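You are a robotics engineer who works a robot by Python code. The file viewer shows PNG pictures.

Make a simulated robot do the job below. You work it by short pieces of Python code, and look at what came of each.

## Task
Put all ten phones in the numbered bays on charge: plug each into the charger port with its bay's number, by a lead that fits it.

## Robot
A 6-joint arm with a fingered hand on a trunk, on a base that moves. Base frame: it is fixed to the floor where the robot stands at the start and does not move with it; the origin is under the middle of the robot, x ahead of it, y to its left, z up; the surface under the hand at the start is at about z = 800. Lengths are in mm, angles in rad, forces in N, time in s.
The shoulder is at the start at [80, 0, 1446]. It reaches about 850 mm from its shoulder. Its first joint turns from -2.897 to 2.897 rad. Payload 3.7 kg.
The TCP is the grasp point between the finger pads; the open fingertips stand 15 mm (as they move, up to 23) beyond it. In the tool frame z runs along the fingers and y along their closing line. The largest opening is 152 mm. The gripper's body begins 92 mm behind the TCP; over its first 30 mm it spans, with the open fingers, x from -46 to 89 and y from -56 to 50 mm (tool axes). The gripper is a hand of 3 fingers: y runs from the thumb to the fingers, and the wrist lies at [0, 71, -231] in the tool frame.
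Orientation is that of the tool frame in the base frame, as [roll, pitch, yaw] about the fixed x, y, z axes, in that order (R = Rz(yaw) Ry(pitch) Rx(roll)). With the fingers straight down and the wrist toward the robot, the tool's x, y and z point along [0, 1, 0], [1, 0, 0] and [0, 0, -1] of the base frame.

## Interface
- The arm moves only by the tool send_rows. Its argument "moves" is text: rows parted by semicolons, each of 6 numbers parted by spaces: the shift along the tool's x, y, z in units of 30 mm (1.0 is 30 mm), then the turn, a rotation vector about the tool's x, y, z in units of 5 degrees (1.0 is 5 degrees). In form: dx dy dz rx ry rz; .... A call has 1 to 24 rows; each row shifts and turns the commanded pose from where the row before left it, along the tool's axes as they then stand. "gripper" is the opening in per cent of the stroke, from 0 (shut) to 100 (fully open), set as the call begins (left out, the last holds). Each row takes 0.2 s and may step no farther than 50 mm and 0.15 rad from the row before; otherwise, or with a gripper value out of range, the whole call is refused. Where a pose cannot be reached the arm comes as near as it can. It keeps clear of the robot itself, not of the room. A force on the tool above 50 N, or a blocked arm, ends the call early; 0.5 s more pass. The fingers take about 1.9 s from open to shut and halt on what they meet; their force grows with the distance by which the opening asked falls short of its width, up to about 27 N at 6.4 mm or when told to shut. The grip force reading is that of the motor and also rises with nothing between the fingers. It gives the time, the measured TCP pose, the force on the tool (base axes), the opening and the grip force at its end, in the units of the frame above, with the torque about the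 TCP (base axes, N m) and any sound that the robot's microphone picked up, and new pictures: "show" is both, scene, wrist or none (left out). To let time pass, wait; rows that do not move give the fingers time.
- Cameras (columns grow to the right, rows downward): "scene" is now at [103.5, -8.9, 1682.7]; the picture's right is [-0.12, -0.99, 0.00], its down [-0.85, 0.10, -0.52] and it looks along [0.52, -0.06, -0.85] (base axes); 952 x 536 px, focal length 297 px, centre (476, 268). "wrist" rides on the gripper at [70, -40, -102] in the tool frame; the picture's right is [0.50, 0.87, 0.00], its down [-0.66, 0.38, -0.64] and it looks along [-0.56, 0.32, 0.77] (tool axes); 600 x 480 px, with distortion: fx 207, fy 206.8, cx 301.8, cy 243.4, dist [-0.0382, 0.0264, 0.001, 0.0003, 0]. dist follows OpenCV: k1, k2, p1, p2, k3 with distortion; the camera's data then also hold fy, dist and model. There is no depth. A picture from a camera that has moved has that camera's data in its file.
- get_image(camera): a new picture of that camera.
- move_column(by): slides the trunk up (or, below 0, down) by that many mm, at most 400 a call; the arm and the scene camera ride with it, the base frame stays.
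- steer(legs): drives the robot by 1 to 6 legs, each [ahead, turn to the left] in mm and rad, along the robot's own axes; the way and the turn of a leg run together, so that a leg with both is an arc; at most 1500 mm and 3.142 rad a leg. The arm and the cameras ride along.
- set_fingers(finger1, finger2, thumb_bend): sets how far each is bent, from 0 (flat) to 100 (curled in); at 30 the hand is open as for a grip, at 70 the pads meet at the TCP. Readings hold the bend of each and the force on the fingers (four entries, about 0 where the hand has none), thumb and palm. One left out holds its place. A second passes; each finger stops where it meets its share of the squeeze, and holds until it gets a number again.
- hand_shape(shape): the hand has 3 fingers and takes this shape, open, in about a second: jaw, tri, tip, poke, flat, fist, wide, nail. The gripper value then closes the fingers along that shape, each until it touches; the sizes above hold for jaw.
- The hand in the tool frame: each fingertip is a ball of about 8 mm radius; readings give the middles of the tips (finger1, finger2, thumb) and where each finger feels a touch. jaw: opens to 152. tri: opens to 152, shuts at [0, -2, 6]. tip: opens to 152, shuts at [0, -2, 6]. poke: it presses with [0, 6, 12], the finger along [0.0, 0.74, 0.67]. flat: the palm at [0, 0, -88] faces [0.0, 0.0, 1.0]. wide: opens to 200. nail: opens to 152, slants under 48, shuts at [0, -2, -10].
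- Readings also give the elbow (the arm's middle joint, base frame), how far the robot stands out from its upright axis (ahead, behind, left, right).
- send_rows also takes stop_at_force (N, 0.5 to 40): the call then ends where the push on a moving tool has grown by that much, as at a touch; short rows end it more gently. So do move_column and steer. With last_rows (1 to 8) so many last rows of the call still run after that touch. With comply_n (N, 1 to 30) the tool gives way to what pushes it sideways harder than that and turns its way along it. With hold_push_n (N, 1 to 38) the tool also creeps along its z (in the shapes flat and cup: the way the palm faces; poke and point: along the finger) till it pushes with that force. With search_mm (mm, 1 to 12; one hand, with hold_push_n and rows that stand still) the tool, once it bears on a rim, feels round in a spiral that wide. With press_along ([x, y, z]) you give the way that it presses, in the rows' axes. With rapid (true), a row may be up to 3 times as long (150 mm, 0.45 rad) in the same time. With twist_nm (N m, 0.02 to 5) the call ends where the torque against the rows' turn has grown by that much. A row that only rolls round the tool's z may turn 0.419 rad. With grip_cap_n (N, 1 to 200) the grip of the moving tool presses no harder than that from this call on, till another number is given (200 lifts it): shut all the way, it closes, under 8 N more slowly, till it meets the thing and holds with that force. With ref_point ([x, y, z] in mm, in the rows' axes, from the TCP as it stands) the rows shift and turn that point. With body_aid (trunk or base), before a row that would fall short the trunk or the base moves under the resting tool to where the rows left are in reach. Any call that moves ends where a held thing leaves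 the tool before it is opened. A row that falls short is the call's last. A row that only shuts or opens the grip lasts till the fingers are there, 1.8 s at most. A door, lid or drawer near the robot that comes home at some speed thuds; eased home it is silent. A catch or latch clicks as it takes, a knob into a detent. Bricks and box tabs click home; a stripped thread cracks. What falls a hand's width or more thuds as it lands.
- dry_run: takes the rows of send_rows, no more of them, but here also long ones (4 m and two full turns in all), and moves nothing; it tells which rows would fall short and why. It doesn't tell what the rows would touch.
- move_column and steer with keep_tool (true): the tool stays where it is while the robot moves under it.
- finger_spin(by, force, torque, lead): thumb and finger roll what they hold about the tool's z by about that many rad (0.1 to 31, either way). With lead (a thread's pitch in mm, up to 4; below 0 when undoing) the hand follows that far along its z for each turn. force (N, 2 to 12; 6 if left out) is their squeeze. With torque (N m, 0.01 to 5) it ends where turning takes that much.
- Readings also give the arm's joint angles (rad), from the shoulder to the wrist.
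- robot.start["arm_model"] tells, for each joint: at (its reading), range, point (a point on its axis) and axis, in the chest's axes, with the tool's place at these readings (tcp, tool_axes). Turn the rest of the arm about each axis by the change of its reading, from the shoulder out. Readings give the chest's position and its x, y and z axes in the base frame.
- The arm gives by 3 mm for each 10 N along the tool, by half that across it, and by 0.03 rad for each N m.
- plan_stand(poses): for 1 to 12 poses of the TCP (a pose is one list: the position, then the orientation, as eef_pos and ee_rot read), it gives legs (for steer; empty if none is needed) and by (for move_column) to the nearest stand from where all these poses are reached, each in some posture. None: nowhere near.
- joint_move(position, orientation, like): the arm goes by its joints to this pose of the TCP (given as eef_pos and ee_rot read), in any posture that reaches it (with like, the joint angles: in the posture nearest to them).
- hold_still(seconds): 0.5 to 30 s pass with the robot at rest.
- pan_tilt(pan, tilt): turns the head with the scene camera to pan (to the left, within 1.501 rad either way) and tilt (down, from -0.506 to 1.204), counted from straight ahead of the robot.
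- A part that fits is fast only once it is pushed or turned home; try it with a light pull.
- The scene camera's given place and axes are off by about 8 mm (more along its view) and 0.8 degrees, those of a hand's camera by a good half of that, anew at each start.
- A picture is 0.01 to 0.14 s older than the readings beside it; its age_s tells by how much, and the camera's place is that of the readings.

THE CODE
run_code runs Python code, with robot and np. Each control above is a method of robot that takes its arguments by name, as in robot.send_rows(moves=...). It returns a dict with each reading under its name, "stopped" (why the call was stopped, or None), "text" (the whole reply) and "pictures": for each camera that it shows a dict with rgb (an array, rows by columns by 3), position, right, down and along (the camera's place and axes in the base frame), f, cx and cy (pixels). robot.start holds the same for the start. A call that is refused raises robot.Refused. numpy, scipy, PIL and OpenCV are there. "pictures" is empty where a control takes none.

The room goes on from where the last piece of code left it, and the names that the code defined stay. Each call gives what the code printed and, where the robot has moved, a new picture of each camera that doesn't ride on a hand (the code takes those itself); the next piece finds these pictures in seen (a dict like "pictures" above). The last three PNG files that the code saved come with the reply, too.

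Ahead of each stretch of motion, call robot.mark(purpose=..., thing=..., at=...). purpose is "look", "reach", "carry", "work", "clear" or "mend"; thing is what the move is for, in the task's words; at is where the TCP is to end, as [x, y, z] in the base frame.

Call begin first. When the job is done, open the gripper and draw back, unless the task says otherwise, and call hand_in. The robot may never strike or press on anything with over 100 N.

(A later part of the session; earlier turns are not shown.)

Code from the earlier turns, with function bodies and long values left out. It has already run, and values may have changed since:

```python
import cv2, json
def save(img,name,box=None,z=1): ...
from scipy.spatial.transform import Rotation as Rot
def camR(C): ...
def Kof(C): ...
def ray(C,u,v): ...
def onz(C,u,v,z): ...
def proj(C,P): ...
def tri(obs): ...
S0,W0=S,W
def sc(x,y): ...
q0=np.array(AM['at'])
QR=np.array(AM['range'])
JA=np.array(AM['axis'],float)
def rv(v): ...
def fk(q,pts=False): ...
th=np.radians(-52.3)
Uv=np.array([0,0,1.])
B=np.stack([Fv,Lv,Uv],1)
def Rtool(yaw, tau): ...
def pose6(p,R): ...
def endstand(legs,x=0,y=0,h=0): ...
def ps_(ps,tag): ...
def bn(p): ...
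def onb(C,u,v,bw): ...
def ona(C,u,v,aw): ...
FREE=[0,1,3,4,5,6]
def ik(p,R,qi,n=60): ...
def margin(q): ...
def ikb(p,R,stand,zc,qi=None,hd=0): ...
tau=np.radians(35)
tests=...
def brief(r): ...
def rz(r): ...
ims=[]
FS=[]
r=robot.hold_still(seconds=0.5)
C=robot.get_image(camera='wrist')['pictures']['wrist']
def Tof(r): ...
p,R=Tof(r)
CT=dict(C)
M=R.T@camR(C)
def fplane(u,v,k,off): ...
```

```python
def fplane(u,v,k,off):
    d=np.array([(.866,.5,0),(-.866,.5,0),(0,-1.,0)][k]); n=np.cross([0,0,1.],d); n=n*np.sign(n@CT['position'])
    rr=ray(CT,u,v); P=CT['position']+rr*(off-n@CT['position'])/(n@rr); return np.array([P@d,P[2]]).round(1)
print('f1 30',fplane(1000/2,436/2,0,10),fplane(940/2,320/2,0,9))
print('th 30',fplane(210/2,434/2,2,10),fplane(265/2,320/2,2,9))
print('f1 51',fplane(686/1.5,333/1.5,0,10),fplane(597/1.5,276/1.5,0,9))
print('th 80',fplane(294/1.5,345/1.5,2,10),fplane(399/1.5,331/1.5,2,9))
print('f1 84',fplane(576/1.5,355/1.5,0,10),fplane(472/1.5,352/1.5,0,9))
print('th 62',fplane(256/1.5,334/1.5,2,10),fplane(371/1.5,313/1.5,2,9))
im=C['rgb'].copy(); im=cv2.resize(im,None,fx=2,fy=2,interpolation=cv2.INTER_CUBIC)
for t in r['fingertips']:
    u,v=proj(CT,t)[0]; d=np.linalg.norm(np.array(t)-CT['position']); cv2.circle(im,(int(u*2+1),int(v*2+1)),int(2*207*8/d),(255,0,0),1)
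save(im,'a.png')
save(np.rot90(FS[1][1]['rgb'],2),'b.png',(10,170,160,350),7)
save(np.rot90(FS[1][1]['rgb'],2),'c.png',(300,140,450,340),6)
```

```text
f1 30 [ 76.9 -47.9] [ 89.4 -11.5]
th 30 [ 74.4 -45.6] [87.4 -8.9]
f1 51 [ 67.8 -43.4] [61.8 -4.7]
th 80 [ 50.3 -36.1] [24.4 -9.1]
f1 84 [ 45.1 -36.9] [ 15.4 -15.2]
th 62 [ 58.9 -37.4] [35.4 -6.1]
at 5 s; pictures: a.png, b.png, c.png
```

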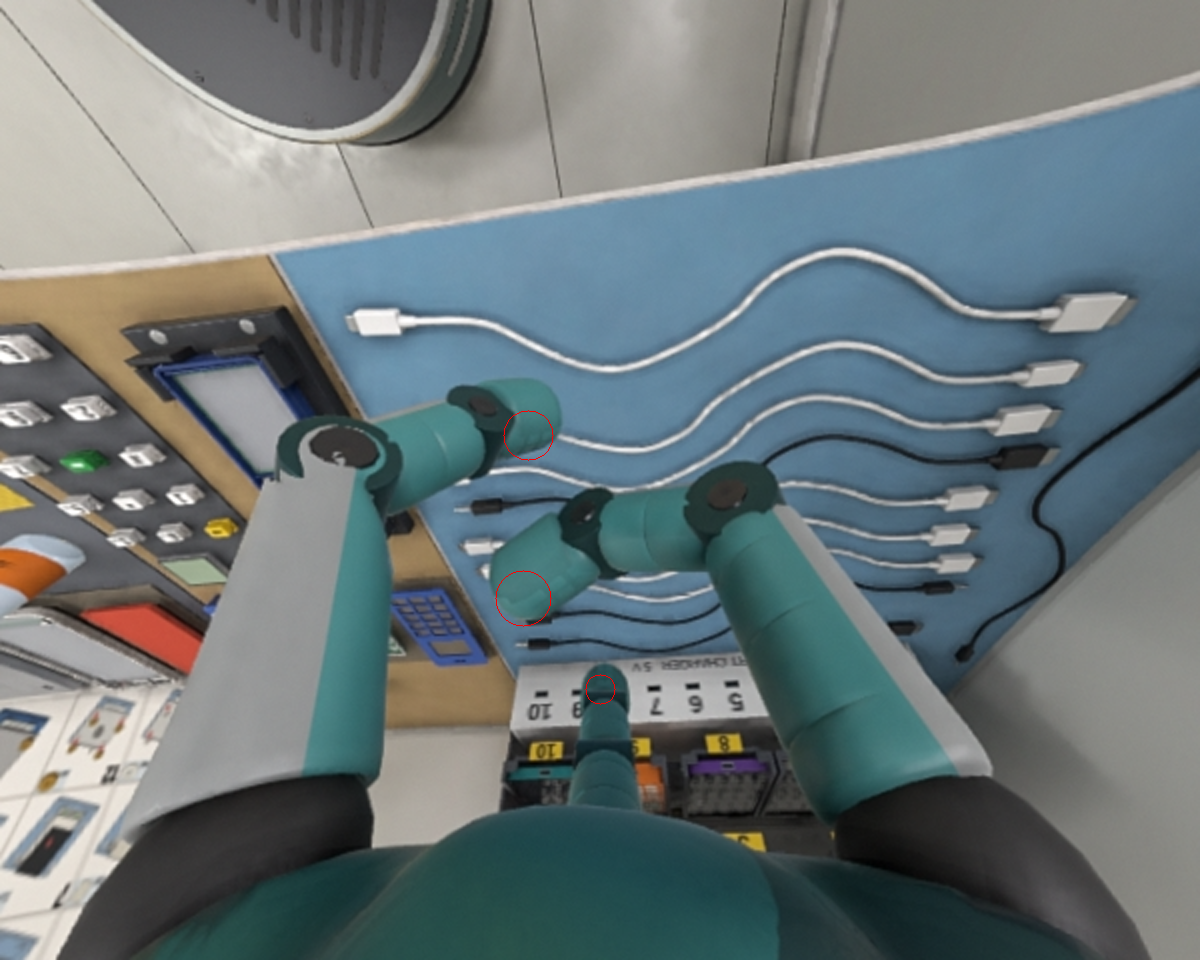

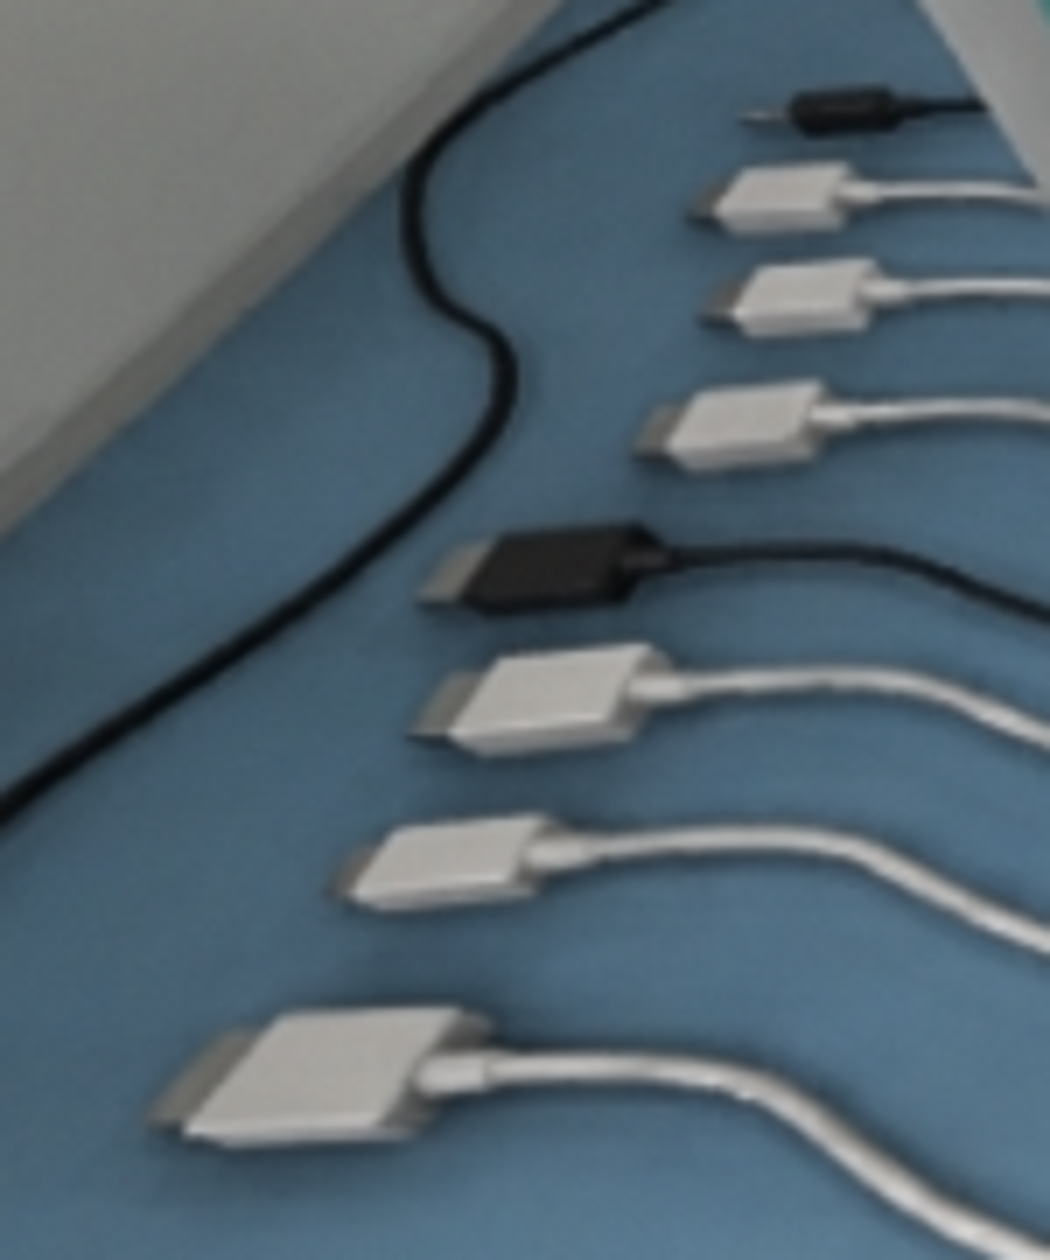

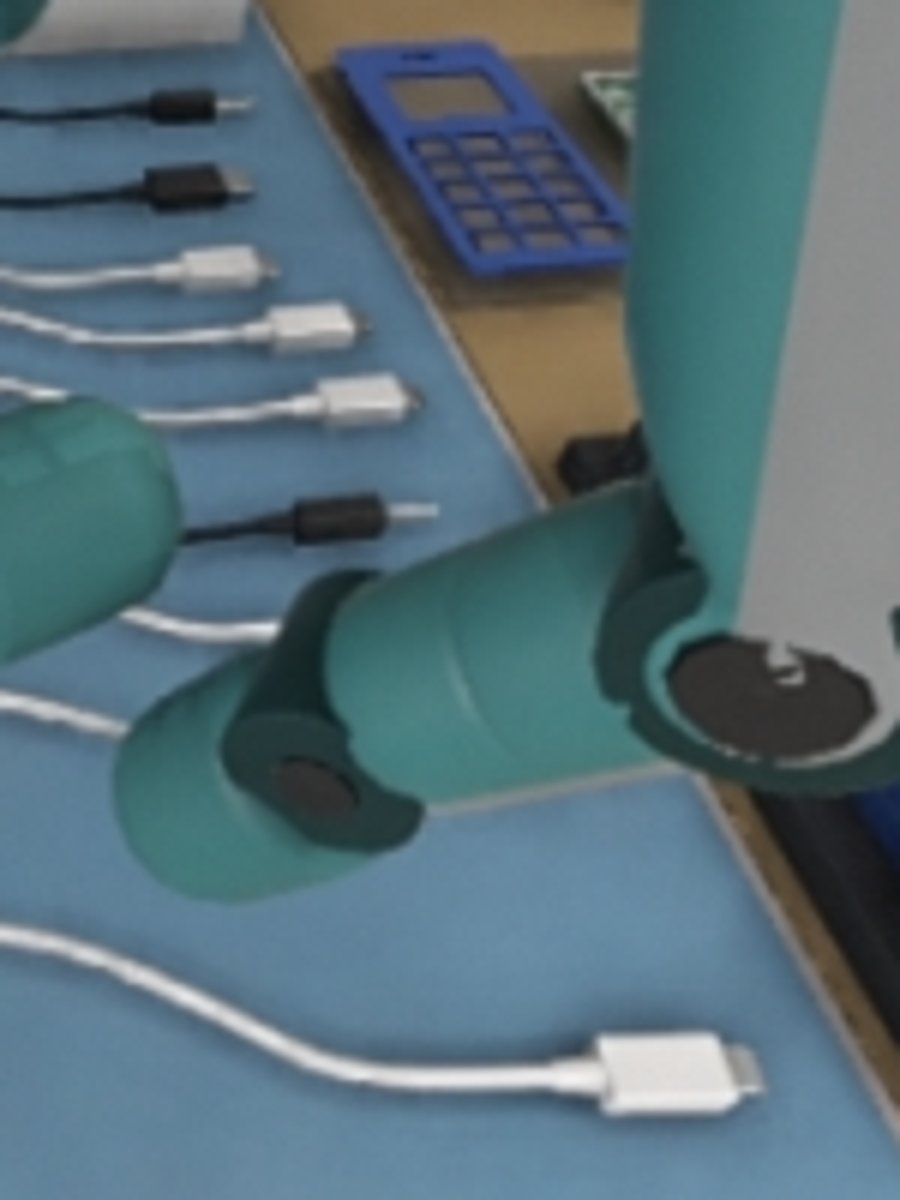

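```python
r=robot.dry_run(moves=';'.join(['0 -1 0 0 0 0']*22)); print(r['text']); print({k:v for k,v in r.items() if k not in('text','pictures')})
r=robot.dry_run(moves='0 -10 2 0 0 0;'+';'.join(['0 -1 0 0 0 0']*14)); print(r['text'])
```

```text
would fall short: row 1, 2, 3, 4, 5, 6, 7, 8, 9, 10, 11, 12, 13, 14, 15, 16, 17, 18, 19, 20, 21, 22 (row 1: joint 5 at its end (1 is at the shoulder); short by 29.0 mm and 0.0 rad; no clear posture reaches the last pose from here; with body_aid the robot looks for a place from which the rows are in reach)
fingertips at the last pose, as now bent (base frame): [[-141.0, -106.0, 959.0], [-72.0, -186.0, 936.0], [-154.0, -86.0, 917.0]]
{'stopped': None, 'would fall short': 'row 1, 2, 3, 4, 5, 6, 7, 8, 9, 10, 11, 12, 13, 14, 15, 16, 17, 18, 19, 20, 21, 22 (row 1: joint 5 at its end (1 is at the shoulder); short by 29.0 mm and 0.0 rad; no clear posture reaches the last pose from here; with body_aid the robot looks for a place from which the rows are in reach)', 'fingertips at the last pose, as now bent (base frame)': [[-141.0, -106.0, 959.0], [-72.0, -186.0, 936.0], [-154.0, -86.0, 917.0]]}
would fall short: row 1, 2, 3, 4, 5, 6, 7, 8, 9, 10, 11, 12, 13, 14, 15 (row 1: joint 5 at its end (1 is at the shoulder); short by 304.0 mm and 0.0 rad; no clear posture reaches the last pose from here; it does with the base -200.0 mm ahead and 0.0 to the left; with body_aid the robot looks for a place from which the rows are in reach)
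fingertips at the last pose, as now bent (base frame): [[-201.0, -106.0, 899.0], [-132.0, -186.0, 876.0], [-214.0, -86.0, 857.0]]
at 5 s; pictures: scene
```

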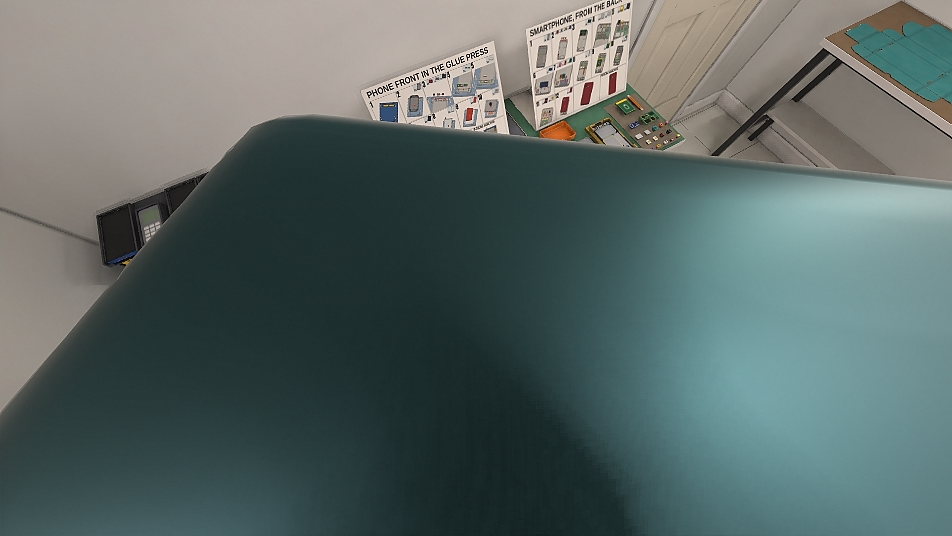

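```python
for u in (60,100,140,180,220): print(u,onz(W0,u,0,250).round(),onz(W0,u,0,600).round(),onz(W0,u,0,800).round())
def Rp(yaw,tau,roll=0):
    # pinch by finger1+finger2, thumb behind; bench frame. yaw: plug direction, tau: tilt of fingers toward plug tip
    f=np.array([np.cos(yaw),np.sin(yaw),0]);l=np.array([-np.sin(yaw),np.cos(yaw),0]);u=Uv
    z=np.sin(tau)*f-np.cos(tau)*u; y=np.cos(tau)*f+np.sin(tau)*u
    return rv(f*roll)@np.stack([l,y,z],1)
tau=np.radians(22)
tests={'R1':([420,250,810],-90),'R1b':([430,260,810],-140),'R9':([715,250,810],-90),'L1':([420,680,810],90),'L9':([715,680,810],90),'P1':([730,665,835],0),'P5':([730,460,835],0),'P10':([730,250,835],0),'M6':([735,650,895],0),'M8':([735,460,895],0),'U1':([735,650,965],0),'U3':([735,460,965],0),'U5':([735,270,965],0),'N':([430,700,810],179)}
def ikb(p,R,stand,zc,qi=None,hd=0):
    Rh=rv([0,0,hd]); pc=Rh.T@(np.array(p,float)-[stand[0],stand[1],zc]); Rc=Rh.T@R
    best=None
    for qs in ([qi] if qi is not None else [[0,.5,0,1,0,-1.5,k] for k in (0,-2,2)]):
        q,e=ik(pc,Rc,qs)
        if best is None or e<best[1]-1e-3: best=(q,e)
        if e<1e-3: break
    return best
for st in [(150,385),(190,385)]:
    print(st)
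    for k,(p,y) in tests.items():
        ok=[]
        for zc in range(1240,1480,20):
            q,e=ikb(p,Rp(np.radians(y),tau),st,zc)
            if e<1e-3 and margin(q)>.04 and q[3]>.25: ok.append((zc,q))
        print('  ',k,(ok[0][0],ok[-1][0],ok[len(ok)//2][1]) if ok else None)
```

```text
60 [ -61. -209.  250.] [ 189. -121.  600.] [331. -71. 800.]
100 [  12. -157.  250.] [229. -93. 600.] [353. -56. 800.]
140 [  89. -104.  250.] [271. -64. 600.] [375. -41. 800.]
180 [169. -53. 250.] [315. -36. 600.] [398. -26. 800.]
220 [252.  -2. 250.] [360.  -8. 600.] [422. -12. 800.]
(150, 385)
   R1 (1380, 1460, array([ 0.54, -0.22,  0.  ,  1.81,  0.27, -1.75,  1.06]))
   R1b (1300, 1460, array([ 0.48, -0.16,  0.  ,  1.91,  0.29, -1.63,  2.  ]))
   R9 (1260, 1380, array([ 0.23,  0.65,  0.  ,  0.98,  0.31, -1.7 ,  1.37]))
   L1 (1400, 1460, array([-0.96,  0.12,  0.  ,  1.37, -0.18, -1.75, -0.62]))
   L9 (1240, 1280, array([-0.51,  0.94,  0.  ,  0.63, -0.28, -1.72, -1.08]))
   P1 (1260, 1320, array([-0.53,  0.94,  0.  ,  0.57,  0.16, -1.78,  0.54]))
   P5 (1360, 1440, array([-0.16,  0.64,  0.  ,  0.8 ,  0.05, -1.74,  0.16]))
   P10 (1340, 1420, array([ 0.27,  0.68,  0.  ,  0.8 , -0.09, -1.77, -0.28]))
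   M6 (1340, 1380, array([-0.5 ,  0.91,  0.  ,  0.62,  0.15, -1.81,  0.52]))
   M8 (1420, 1460, array([-0.15,  0.64,  0.  ,  0.87,  0.05, -1.82,  0.16]))
   U1 (1400, 1440, array([-0.5 ,  0.9 ,  0.  ,  0.68,  0.16, -1.86,  0.52]))
   U3 None
   U5 None
   N (1260, 1460, array([-0.96,  0.26,  0.  ,  1.49, -0.26, -1.57, -2.19]))
(190, 385)
   R1 (1380, 1460, array([ 0.65, -0.32,  0.  ,  1.89,  0.25, -1.76,  0.94]))
   R1b (1300, 1460, array([ 0.57, -0.26,  0.  ,  2.  ,  0.3 , -1.64,  1.91]))
   R9 (1280, 1440, array([ 0.25,  0.51,  0.  ,  1.08,  0.31, -1.67,  1.34]))
   L1 (1400, 1460, array([-1.07,  0.05,  0.  ,  1.46, -0.15, -1.79, -0.51]))
   L9 (1260, 1340, array([-0.55,  0.76,  0.  ,  0.85, -0.27, -1.77, -1.05]))
   P1 (1320, 1380, array([-0.57,  0.78,  0.  ,  0.66,  0.17, -1.71,  0.57]))
   P5 (1380, 1460, array([-0.17,  0.48,  0.  ,  1.01,  0.05, -1.79,  0.17]))
   P10 (1380, 1460, array([ 0.3 ,  0.54,  0.  ,  0.9 , -0.09, -1.74, -0.3 ]))
   M6 (1380, 1440, array([-0.54,  0.76,  0.  ,  0.71,  0.16, -1.74,  0.54]))
   M8 (1440, 1460, array([-0.17,  0.48,  0.  ,  1.07,  0.05, -1.87,  0.17]))
   U1 (1440, 1460, array([-0.54,  0.73,  0.  ,  0.88,  0.17, -1.88,  0.57]))
   U3 None
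   U5 None
   N (1260, 1460, array([-1.05,  0.19,  0.  ,  1.58, -0.27, -1.62, -2.11]))
at 5 s; pictures: none, as the robot has not moved
```

```python
from scipy.spatial.transform import Slerp
LOG=[]; PICS=[]
ST={'r':r0} if False else {}
ST['r']=FS[-1][0]
ST['cmd']=(np.array([530.,-85.5,923.3]),np.array([[0,1.,0],[1,0,0],[0,0,-1]]))   # commanded pose, base frame
def upd(r):
    ST['r']=r; LOG.append({k:v for k,v in r.items() if k not in('pictures','text')}); return r
def meas(r=None):
    p,R=Tof(r or ST['r']); return B.T@p,B.T@R
def cmd(): return B.T@ST['cmd'][0],B.T@ST['cmd'][1]
def path(way,step=35,rot=.12,ease=True,start=None,n=None):
    p0,R0=start or cmd()
    P=[p0]+[np.array(w[0],float) for w in way]; Rs=[R0]+[w[1] for w in way]
    d=[max(np.linalg.norm(P[i+1]-P[i])/step,Rot.from_matrix(Rs[i].T@Rs[i+1]).magnitude()/rot,1e-6) for i in range(len(way))]
    s=np.r_[0,np.cumsum(d)]; tot=s[-1]
    if n is None: n=max(1,int(np.ceil(tot+(1.6 if ease and tot>1.2 else 0))))
    w=np.ones(n)
    if ease and n>=3: w[0]=.5; w[-1]=.35
    if ease and n>=5: w[-2]=.75; w[1]=.9
    t=np.cumsum(w)/w.sum()*tot; t[-1]=tot
    sl=Slerp(s,Rot.from_matrix(np.array(Rs)))
    return [(np.array([np.interp(x,s,[q[k] for q in P]) for k in range(3)]),sl(min(x,tot)).as_matrix()) for x in t]
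def torows(poses,start=None):
    p,R=start or cmd(); rows=[]
    for p1,R1 in poses:
        d=R.T@(p1-p)/30; w=Rot.from_matrix(R.T@R1).as_rotvec()/np.radians(5)
        rows.append(' '.join('%.5f'%x for x in np.r_[d,w])); p,R=p1,R1
    return rows
def status(r,tag=''):
    p,R=meas(r); pc,Rc=cmd()
    print(tag,'t',r['t'],'stop',r['stopped'],'p',p,'err',p-pc,'rerr',np.degrees(Rot.from_matrix(R@Rc.T).as_rotvec()),'F',B.T@np.array(r['contact_force']),'ff',r['finger forces'],'zc',r['chest position'][2])
def run(poses,tag='',quiet=False,**kw):
    for i in range(0,len(poses),24):
        ch=poses[i:i+24]
        r=upd(robot.send_rows(moves=';'.join(torows(ch)),**kw))
        if r['stopped']:
            ST['cmd']=Tof(r); status(r,tag); return r
        ST['cmd']=(B@ch[-1][0],B@ch[-1][1])
        extra=[k for k in r if k not in KNOWN]
        if extra: print({k:r[k] for k in extra})
    if not quiet: status(r,tag)
    return r
KNOWN=set(robot.start.keys())|{'pictures','text'}
def dry(poses):
    rows=torows(poses)
    if len(rows)>24:
        idx=np.linspace(0,len(poses)-1,24).round().astype(int); rows=torows([poses[i] for i in idx])
    t=robot.dry_run(moves=';'.join(rows))['text']; return t.split('\n')[0]
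def mark(purpose,thing,p): robot.mark(purpose=purpose,thing=thing,at=[round(float(x),1) for x in B@np.array(p,float)])
def snap(name=''):
    C=robot.get_image(camera='wrist')['pictures']['wrist']; C=dict(C); C['r']=ST['r']; C['name']=name; PICS.append(C); return C
print(cmd())
tgt=([440,350,935],Rp(np.radians(-70),np.radians(22)))
ps=path([tgt],rot=.135); print(len(ps),dry(ps))
```

```text
(array([391.76, 367.06, 923.3 ]), array([[-0.79,  0.61,  0.  ],
       [ 0.61,  0.79,  0.  ],
       [ 0.  ,  0.  , -1.  ]]))
18 would fall short: row 3 (row 3: joint 5 at its end (1 is at the shoulder); short by 2.0 mm and 0.07 rad; another posture of the arm reaches the last pose; with body_aid the robot looks for a place from which the rows are in reach)
at 5 s; pictures: scene
```

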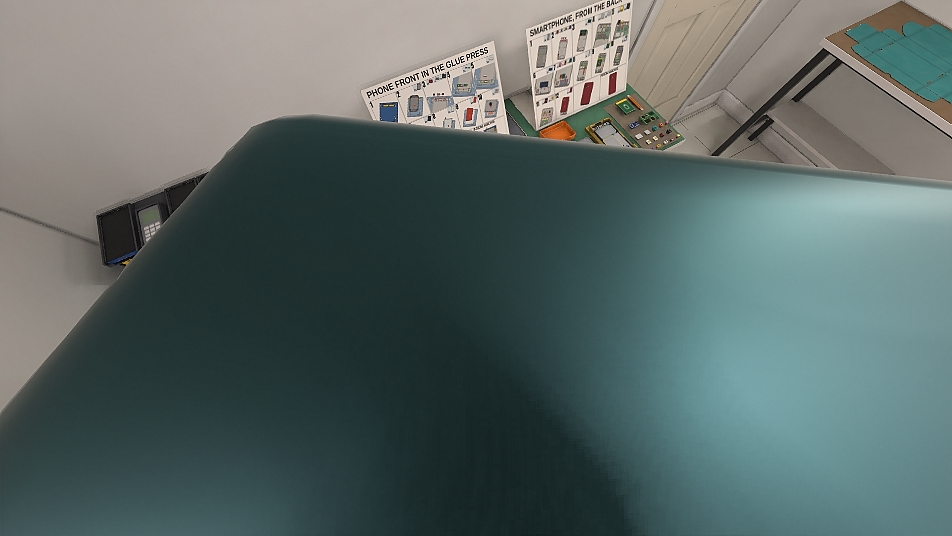

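```python
ps=path([([410,362,928],Rp(np.radians(35),np.radians(20))),tgt],rot=.135); d=dry(ps); print(len(ps),d)
if 'would fall short' not in d or 'none' in d.lower():
    mark('look','room for the robot at the bench',tgt[0])
    r=run(ps,'turn',gripper=85); brief(r); print(rz(r), r['joint angles'])
    C=snap('back'); save(C['rgb'],'a.png',None,2)
    p,R=Tof(r); print('cam in tool',R.T@(np.array(C['position'])-p)); p,R=ST['cmd']; print('cam in cmd',R.T@(np.array(C['position'])-p))
```

```text
19 would fall short: row 1, 2, 3, 4, 12, 14, 16, 17 (row 1: joint 5 at its end (1 is at the shoulder); short by 2.0 mm and 0.052 rad; another posture of the arm reaches the last pose; with body_aid the robot looks for a place from which the rows are in reach)
at 5 s; pictures: scene
```

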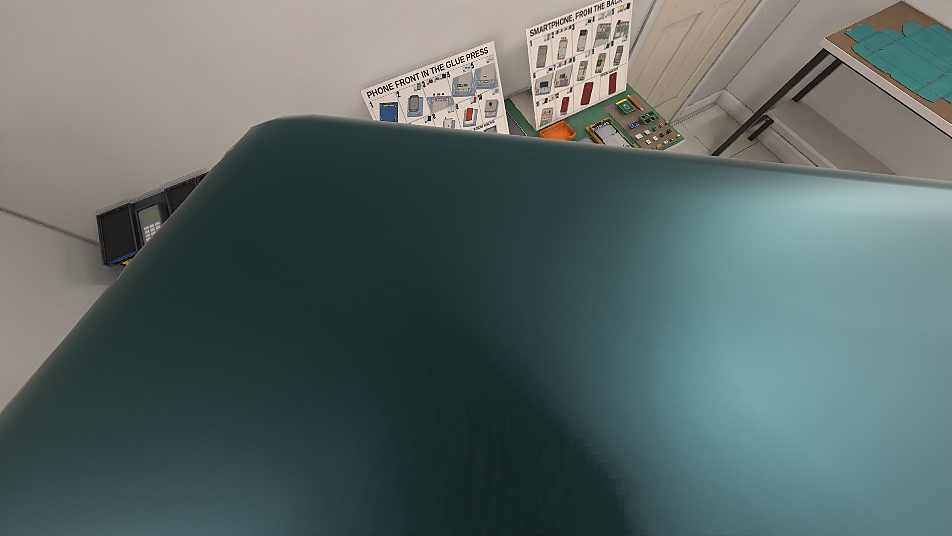

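```python
def chest(r=None):
    r=r or ST['r']; pc=B.T@np.array(r['chest position']); Rc=B.T@np.array(r['chest axes']).T; return pc,Rc
def chk(poses,dz=0,show=False,q=None):
    pc,Rc=chest(); q=np.array(ST['r']['joint angles']) if q is None else q; worst=9;emax=0;out=[]
    for p,R in poses:
        q,e=ik(Rc.T@(p-pc-[0,0,dz]),Rc.T@R,q); out.append(q); worst=min(worst,margin(q)); emax=max(emax,e)
        if show: print(p,q,round(e,3))
    return round(worst,3),round(emax,3),np.array(out)
for mid in ([430,385,925],[445,385,915],[450,390,910]):
  for ty,tt in ((35,20),(20,20),(30,12)):
    for end in ([440,350,915],[450,360,915]):
        ps=path([(mid,Rp(np.radians(ty),np.radians(tt))),(end,tgt[1])],rot=.135); c=chk(ps); print(mid,ty,tt,end,c[:2],c[2][:,3].min().round(2),c[2][3:,5].min().round(2))
```

```text
[430, 385, 925] 35 20 [440, 350, 915] (np.float64(0.0), np.float64(0.085)) 0.61 -1.98
[430, 385, 925] 35 20 [450, 360, 915] (np.float64(0.0), np.float64(0.085)) 0.61 -1.98
[430, 385, 925] 20 20 [440, 350, 915] (np.float64(0.0), np.float64(0.088)) 0.57 -2.01
[430, 385, 925] 20 20 [450, 360, 915] (np.float64(0.0), np.float64(0.088)) 0.57 -2.01
[430, 385, 925] 30 12 [440, 350, 915] (np.float64(0.0), np.float64(0.018)) 0.51 -1.96
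[430, 385, 925] 30 12 [450, 360, 915] (np.float64(0.0), np.float64(0.018)) 0.51 -1.96
[445, 385, 915] 35 20 [440, 350, 915] (np.float64(0.0), np.float64(0.033)) 0.57 -1.9
[445, 385, 915] 35 20 [450, 360, 915] (np.float64(0.0), np.float64(0.033)) 0.57 -1.9
[445, 385, 915] 20 20 [440, 350, 915] (np.float64(0.0), np.float64(0.03)) 0.54 -1.97
[445, 385, 915] 20 20 [450, 360, 915] (np.float64(0.0), np.float64(0.03)) 0.54 -1.97
[445, 385, 915] 30 12 [440, 350, 915] (np.float64(0.023), np.float64(0.0)) 0.39 -1.83
[445, 385, 915] 30 12 [450, 360, 915] (np.float64(0.023), np.float64(0.0)) 0.39 -1.81
[450, 390, 910] 35 20 [440, 350, 915] (np.float64(0.0), np.float64(0.01)) 0.54 -1.84
[450, 390, 910] 35 20 [450, 360, 915] (np.float64(0.0), np.float64(0.01)) 0.54 -1.84
[450, 390, 910] 20 20 [440, 350, 915] (np.float64(0.0), np.float64(0.013)) 0.52 -1.92
[450, 390, 910] 20 20 [450, 360, 915] (np.float64(0.0), np.float64(0.013)) 0.52 -1.92
[450, 390, 910] 30 12 [440, 350, 915] (np.float64(0.0), np.float64(4.038)) 0.03 -2.01
[450, 390, 910] 30 12 [450, 360, 915] (np.float64(0.049), np.float64(0.048)) 0.21 -1.74
at 5 s; pictures: none, as the robot has not moved
```

```python
tgt=([440,350,918],Rp(np.radians(-70),np.radians(22)))
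ps=path([([445,385,915],Rp(np.radians(30),np.radians(12))),tgt],rot=.135); d=dry(ps); print(len(ps),d)
if 'would fall short: row' not in d:
    mark('look','room for the robot at the bench',tgt[0])
    r=run(ps,'turn',gripper=85); brief(r); print(rz(r), r['joint angles'])
    C=snap('back'); save(C['rgb'],'a.png',None,2)
    p,R=Tof(r); print('cam in tool',R.T@(np.array(C['position'])-p)); p,R=ST['cmd']; print('cam in cmd',R.T@(np.array(C['position'])-p))
```

```text
18 every row is in reach
{"joints allow a turn about the tool's z of": [1.047, -0.524]}
turn t 8.9 stop None p [439.28 348.91 918.1 ] err [-0.72 -1.09  0.1 ] rerr [-0.05 -0.14 -0.13] F [-0.22  0.04  0.8 ] ff [0.0, 0.0, 0.0, 0.1, 0.0, 0.0] zc 1446.6
{'stopped': None, 't': 8.9, 'bend': [36.0, 36.0, 37.0], 'fingertips': [[62.7, 36.8, 6.2], [-63.3, 36.8, 6.4], [0.2, -72.5, 5.4]], 'finger forces': [0.0, 0.0, 0.0, 0.1, 0.0, 0.0], 'gripper_width': 127.4, 'finger_force': 0.1, 'shape': 'jaw'}
[(72.7, 6.2), (73.2, 6.4), (72.5, 5.4)] [0.237, 0.621, 0.0, 0.969, 0.295, -1.491, 1.888]
cam in tool [  69.86  -40.11 -103.33]
cam in cmd [  68.82  -39.32 -103.14]
at 9 s; pictures: scene, a.png
```

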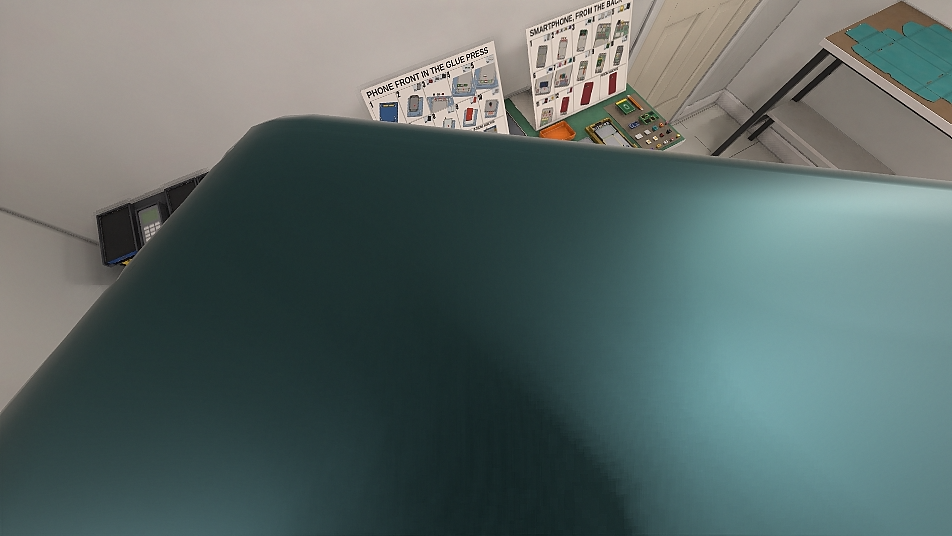

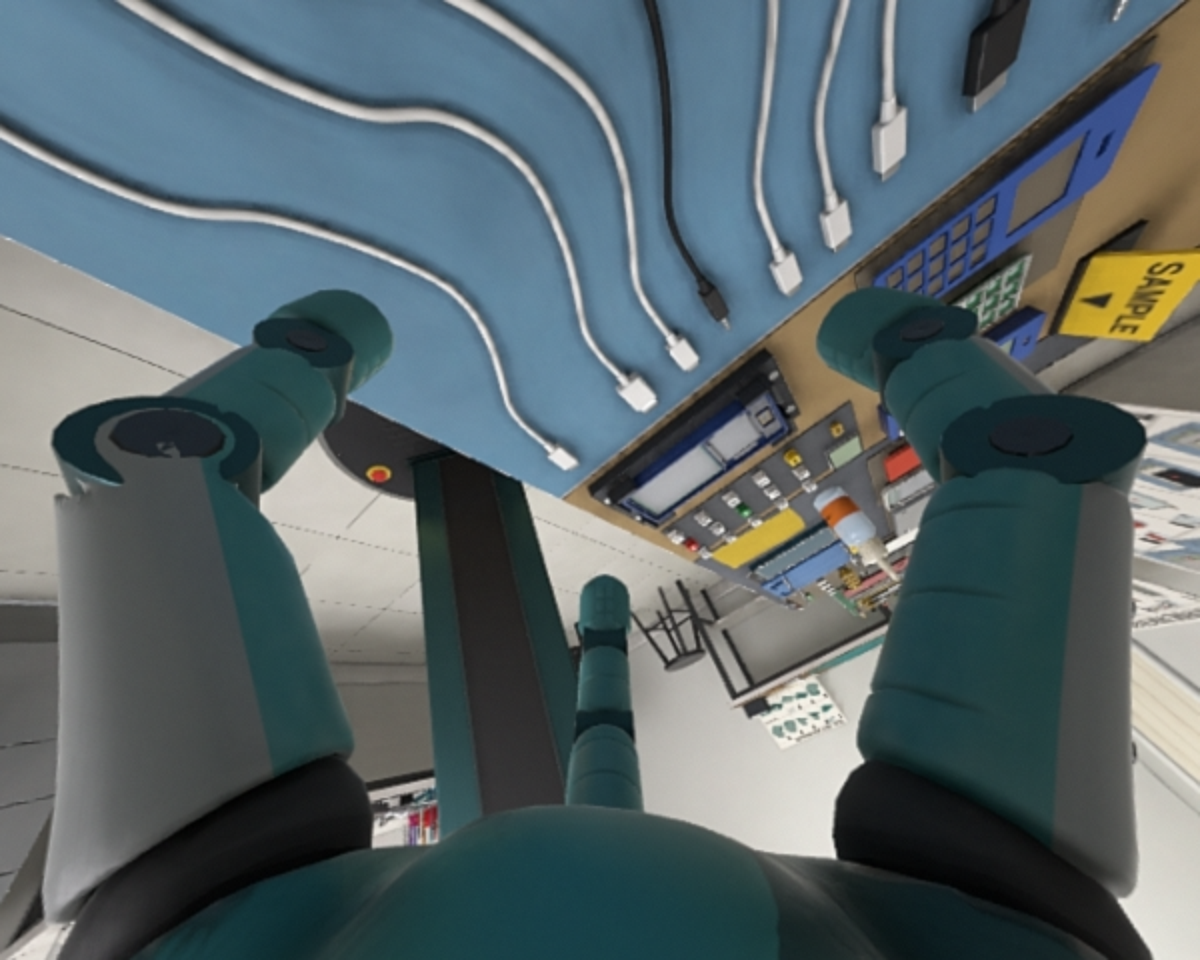

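```python
C=PICS[-1]
for z in (220,250,300):
    print(z,[onz(C,x/2-.25,y/2-.25,z)[:2].round() for x,y in [(415,463),(442,457),(378,474),(345,470),(325,440),(400,497)]])
for x,y in [(428,700),(456,700),(545,690),(572,660),(492,478),(521,484)]:
    rr=ray(C,x/2,y/2); p=np.array(C['position']); print((x,y),[(p+rr*(X-p[0])/rr[0]).round() for X in (0,-60,-120)])
save(C['rgb'],'a.png',(140,180,330,430),4)
```

```text
220 [array([-94., 114.]), array([-96.,  50.]), array([-100.,  202.]), array([-63., 260.]), array([ 32., 255.]), array([-198.,  188.])]
250 [array([-66., 105.]), array([-68.,  44.]), array([-72., 190.]), array([-36., 246.]), array([ 56., 241.]), array([-166.,  177.])]
300 [array([-19.,  91.]), array([-20.,  34.]), array([-24., 170.]), array([  9., 222.]), array([ 95., 218.]), array([-112.,  158.])]
(428, 700) [array([  0.,  94., 798.]), array([-60., 112., 779.]), array([-120.,  131.,  760.])]
(456, 700) [array([  0.,  56., 811.]), array([-60.,  71., 793.]), array([-120.,   86.,  776.])]
(545, 690) [array([  0., -68., 839.]), array([-60., -64., 824.]), array([-120.,  -60.,  809.])]
(572, 660) [array([   0., -116.,  812.]), array([ -60., -117.,  794.]), array([-120., -118.,  777.])]
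(492, 478) [array([  0., -63., 417.]), array([-60., -59., 363.]), array([-120.,  -55.,  309.])]
(521, 484) [array([   0., -116.,  453.]), array([ -60., -116.,  402.]), array([-120., -117.,  351.])]
at 9 s; pictures: a.png
```

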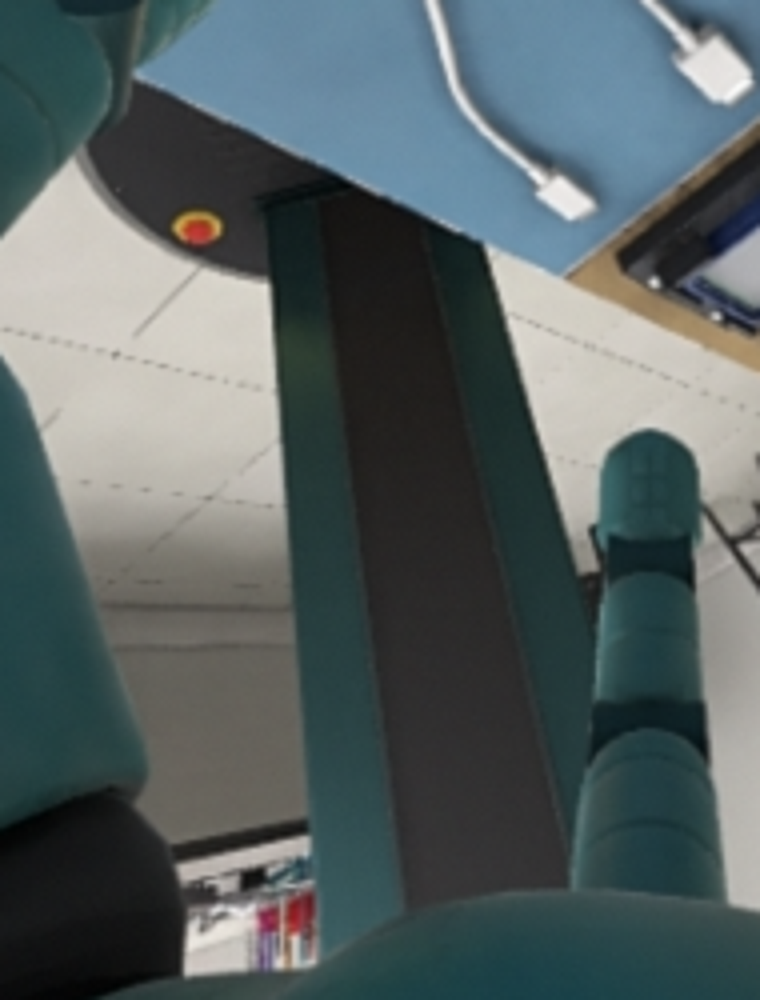

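```python
for z in (200,300,400): print(z,bn(onz(S0,445,291,z)),bn(onz(S0,443,286,z)))
goal=B@np.array([165,400,0.]); h1=np.arctan2(goal[1],goal[0]); dist=np.hypot(*goal[:2]); legs=[[0,h1],[dist,0],[0,th-h1]]; print(legs)
p,R=cmd(); q=np.array(ST['r']['joint angles'])
seq=[((0,0),-th+h1*s) for s in (.5,1)]+[((165*s,400*s),-th+h1) for s in np.linspace(.1,1,10)]+[((165,400),(-th+h1)*(1-s)) for s in np.linspace(.1,1,10)]
for st,hd in seq[1::2]:
    q,e=ikb(p,R,st,1446,q,hd); print(np.array(st),round(hd,2),q,round(e,3))
```

```text
200 [479.79 739.89 200.  ] [492.69 771.57 200.  ]
300 [452.18 695.15 300.  ] [464.2  724.68 300.  ]
400 [424.56 650.4  400.  ] [435.72 677.8  400.  ]
[[0, np.float64(0.2667535488746881)], [np.float64(432.6950427263987), 0], [0, np.float64(-1.1795607476677223)]]
[0 0] 1.18 [ 0.55  0.67  0.    0.88  0.3  -1.46  1.84] 0.0
[33. 80.] 1.18 [ 0.65  0.4   0.    1.36  0.31 -1.69  1.8 ] 0.0
[ 66. 160.] 1.18 [ 0.8   0.2   0.    1.66  0.33 -1.83  1.69] 0.0
[ 99. 240.] 1.18 [ 1.    0.04  0.    1.86  0.33 -1.94  1.52] 0.0
[132. 320.] 1.18 [ 1.27 -0.06  0.    1.98  0.32 -2.01  1.26] 0.036
[165. 400.] 1.18 [ 1.6  -0.1   0.    2.02  0.27 -2.01  0.92] 0.182
[165 400] 0.94 [ 1.35 -0.15  0.    2.07  0.27 -2.01  0.93] 0.176
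[165 400] 0.71 [ 1.09 -0.21  0.    2.12  0.27 -2.01  0.96] 0.155
[165 400] 0.47 [ 0.8  -0.25  0.    2.15  0.28 -2.01  1.01] 0.121
[165 400] 0.24 [ 0.49 -0.29  0.    2.18  0.29 -2.01  1.08] 0.077
[165 400] 0.0 [ 0.16 -0.31  0.    2.19  0.31 -2.01  1.18] 0.029
at 9 s; pictures: none, as the robot has not moved
```

```python
def base(r=None):
    x,y,h=(r or ST['r'])['robot x, y, heading']; return (B.T@[x,y,0])[:2],np.degrees(h-th)
mark('reach','stand in front of the charger',[440,350,918])
r=upd(robot.steer(legs=[[0,float(h1)],[235,0]],keep_tool=True)); print(r['stopped'],base(),meas()[0],r['joint angles'])
if not r['stopped']:
    x,y,h=r['robot x, y, heading']; rem=float((goal[:2]-[x,y])@[np.cos(h),np.sin(h)])
    mark('reach','stand in front of the charger',[515,530,918])
    r=upd(robot.steer(legs=[[rem,0]])); print(r['stopped'],base(),meas()[0],r['joint angles'])
    if not r['stopped']:
        h=r['robot x, y, heading'][2]
        r=upd(robot.steer(legs=[[0,float(th-h)]],keep_tool=True)); print(r['stopped'],base(),meas()[0],r['joint angles'])
ST['cmd']=Tof(r); print(r['text'])
r=upd(robot.pan_tilt(pan=0.1,tilt=0.9))
C=snap('stand'); save(C['rgb'],'a.png',None,2)
```

```text
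None (array([ 93.54, 217.51]), np.float64(67.25419845291448)) [438.51 349.88 919.3 ] [0.927, 0.073, 0.0, 1.822, 0.333, -1.909, 1.574]
None (array([169.13, 401.49]), np.float64(67.02501533486216)) [516.43 531.31 919.3 ] [0.927, 0.075, 0.0, 1.822, 0.333, -1.909, 1.576]
None (array([166.94, 399.14]), np.float64(1.249460453843647)) [513.19 535.46 918.7 ] [-0.525, 0.023, 0.0, 1.883, 0.318, -1.833, 1.847]
t: 28.4
eef_pos: [737.5, -78.6, 918.7]
ee_rot: [2.757, -0.003, -0.55]
contact_force: [0.0, 0.3, 0.2]
torque: [0.03, 0.01, 0.03]
gripper_width: 127.4
finger_force: 0.0
shape: jaw
bend: [36.0, 36.0, 37.0]
finger forces: [0.0, 0.0, 0.1, 0.0, 0.0, 0.0]
fingertips: [[62.7, 36.8, 6.2], [-63.3, 36.8, 6.4], [0.2, -72.5, 5.4]]
joint angles: [-0.525, 0.023, 0.0, 1.883, 0.318, -1.833, 1.847]
elbow: [508.7, 37.0, 1106.1]
trunk travel left (down, up): [-807.0, 33.0]
robot x, y, heading: [417.9, 112.0, -0.891]
stands out: [435.0, 268.0, 304.0, 304.0]
chest position: [418.4, 109.8, 1445.7]
chest axes: [[0.6258, -0.78, 0.0], [0.78, 0.6258, 0.0], [0.0, 0.0, 1.0]]
head pan, tilt: [-1.452, 1.199]
at 30 s; pictures: scene, a.png
```

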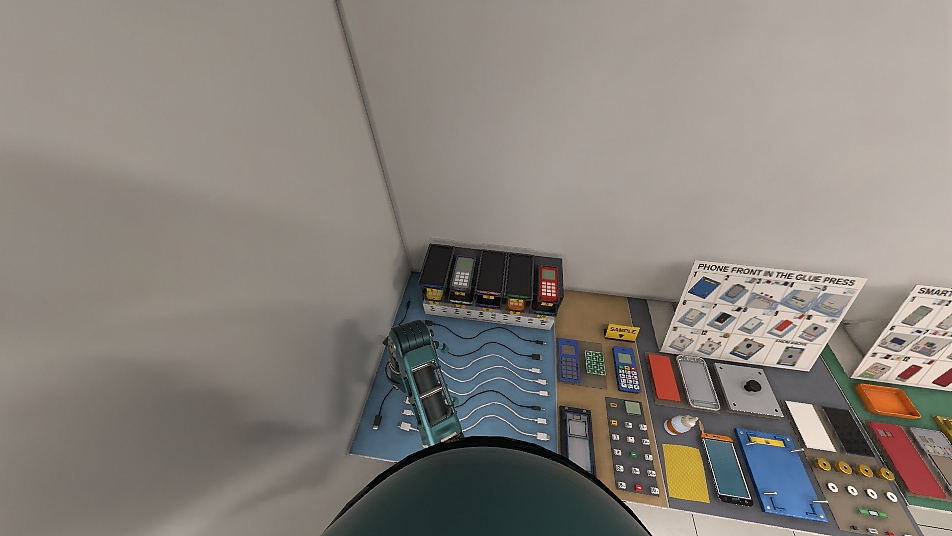

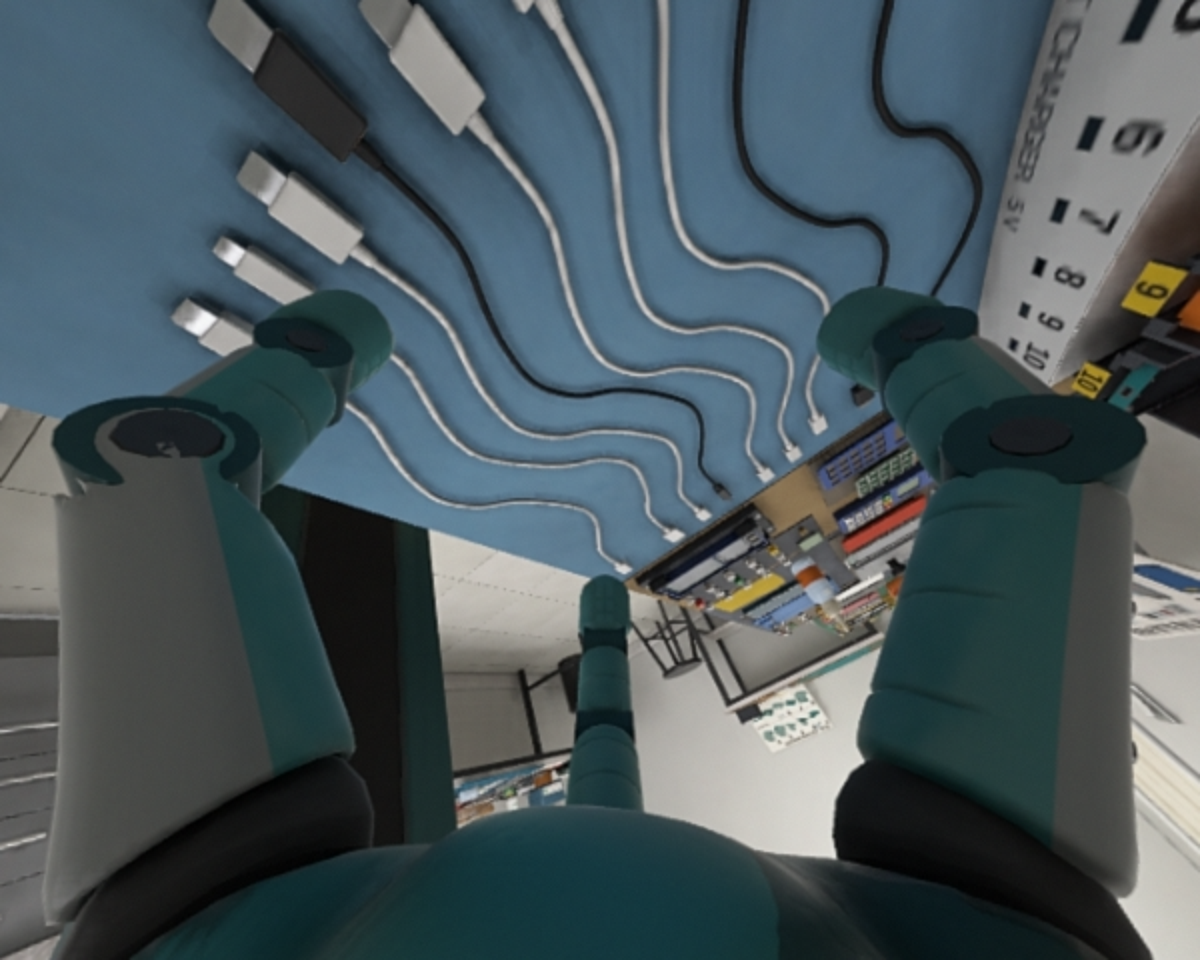

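```python
def ortho(C,a0,a1,b0,b1,z,s,grid=50):
    aa=np.arange(a1,a0,-1/s); bb=np.arange(b1,b0,-1/s); A_,B_=np.meshgrid(aa,bb,indexing='ij')
    P=np.stack([A_.ravel(),B_.ravel(),np.full(A_.size,z)],1)@B.T; uv=proj(C,P).astype(np.float32)
    dep=(P-np.array(C['position']))@camR(C)[:,2]; uv[dep<20]=-9
    im=cv2.remap(np.ascontiguousarray(C['rgb']),uv[:,0].reshape(A_.shape),uv[:,1].reshape(A_.shape),cv2.INTER_CUBIC)
    if grid:
        for a in range(int(np.ceil(a0/grid))*grid,int(a1),grid):
            y=int(round((a1-a)*s)); cv2.line(im,(0,y),(12,y),(255,0,0),1); cv2.putText(im,str(a),(14,y+4),0,.45,(255,0,0),1)
            for b in range(int(np.ceil(b0/grid))*grid,int(b1),grid): cv2.circle(im,(int(round((b1-b)*s)),y),1,(255,0,0),-1)
        for b in range(int(np.ceil(b0/grid))*grid,int(b1),grid):
            x=int(round((b1-b)*s)); cv2.line(im,(x,0),(x,12),(255,0,0),1); cv2.putText(im,str(b),(x-14,26),0,.45,(255,0,0),1)
    return im
S2=seen['scene']
save(ortho(S2,320,960,180,800,804,1.8),'a.png')
save(S2['rgb'],'b.png',(380,230,580,350),7)
```

```text
at 30 s; pictures: a.png, b.png
```

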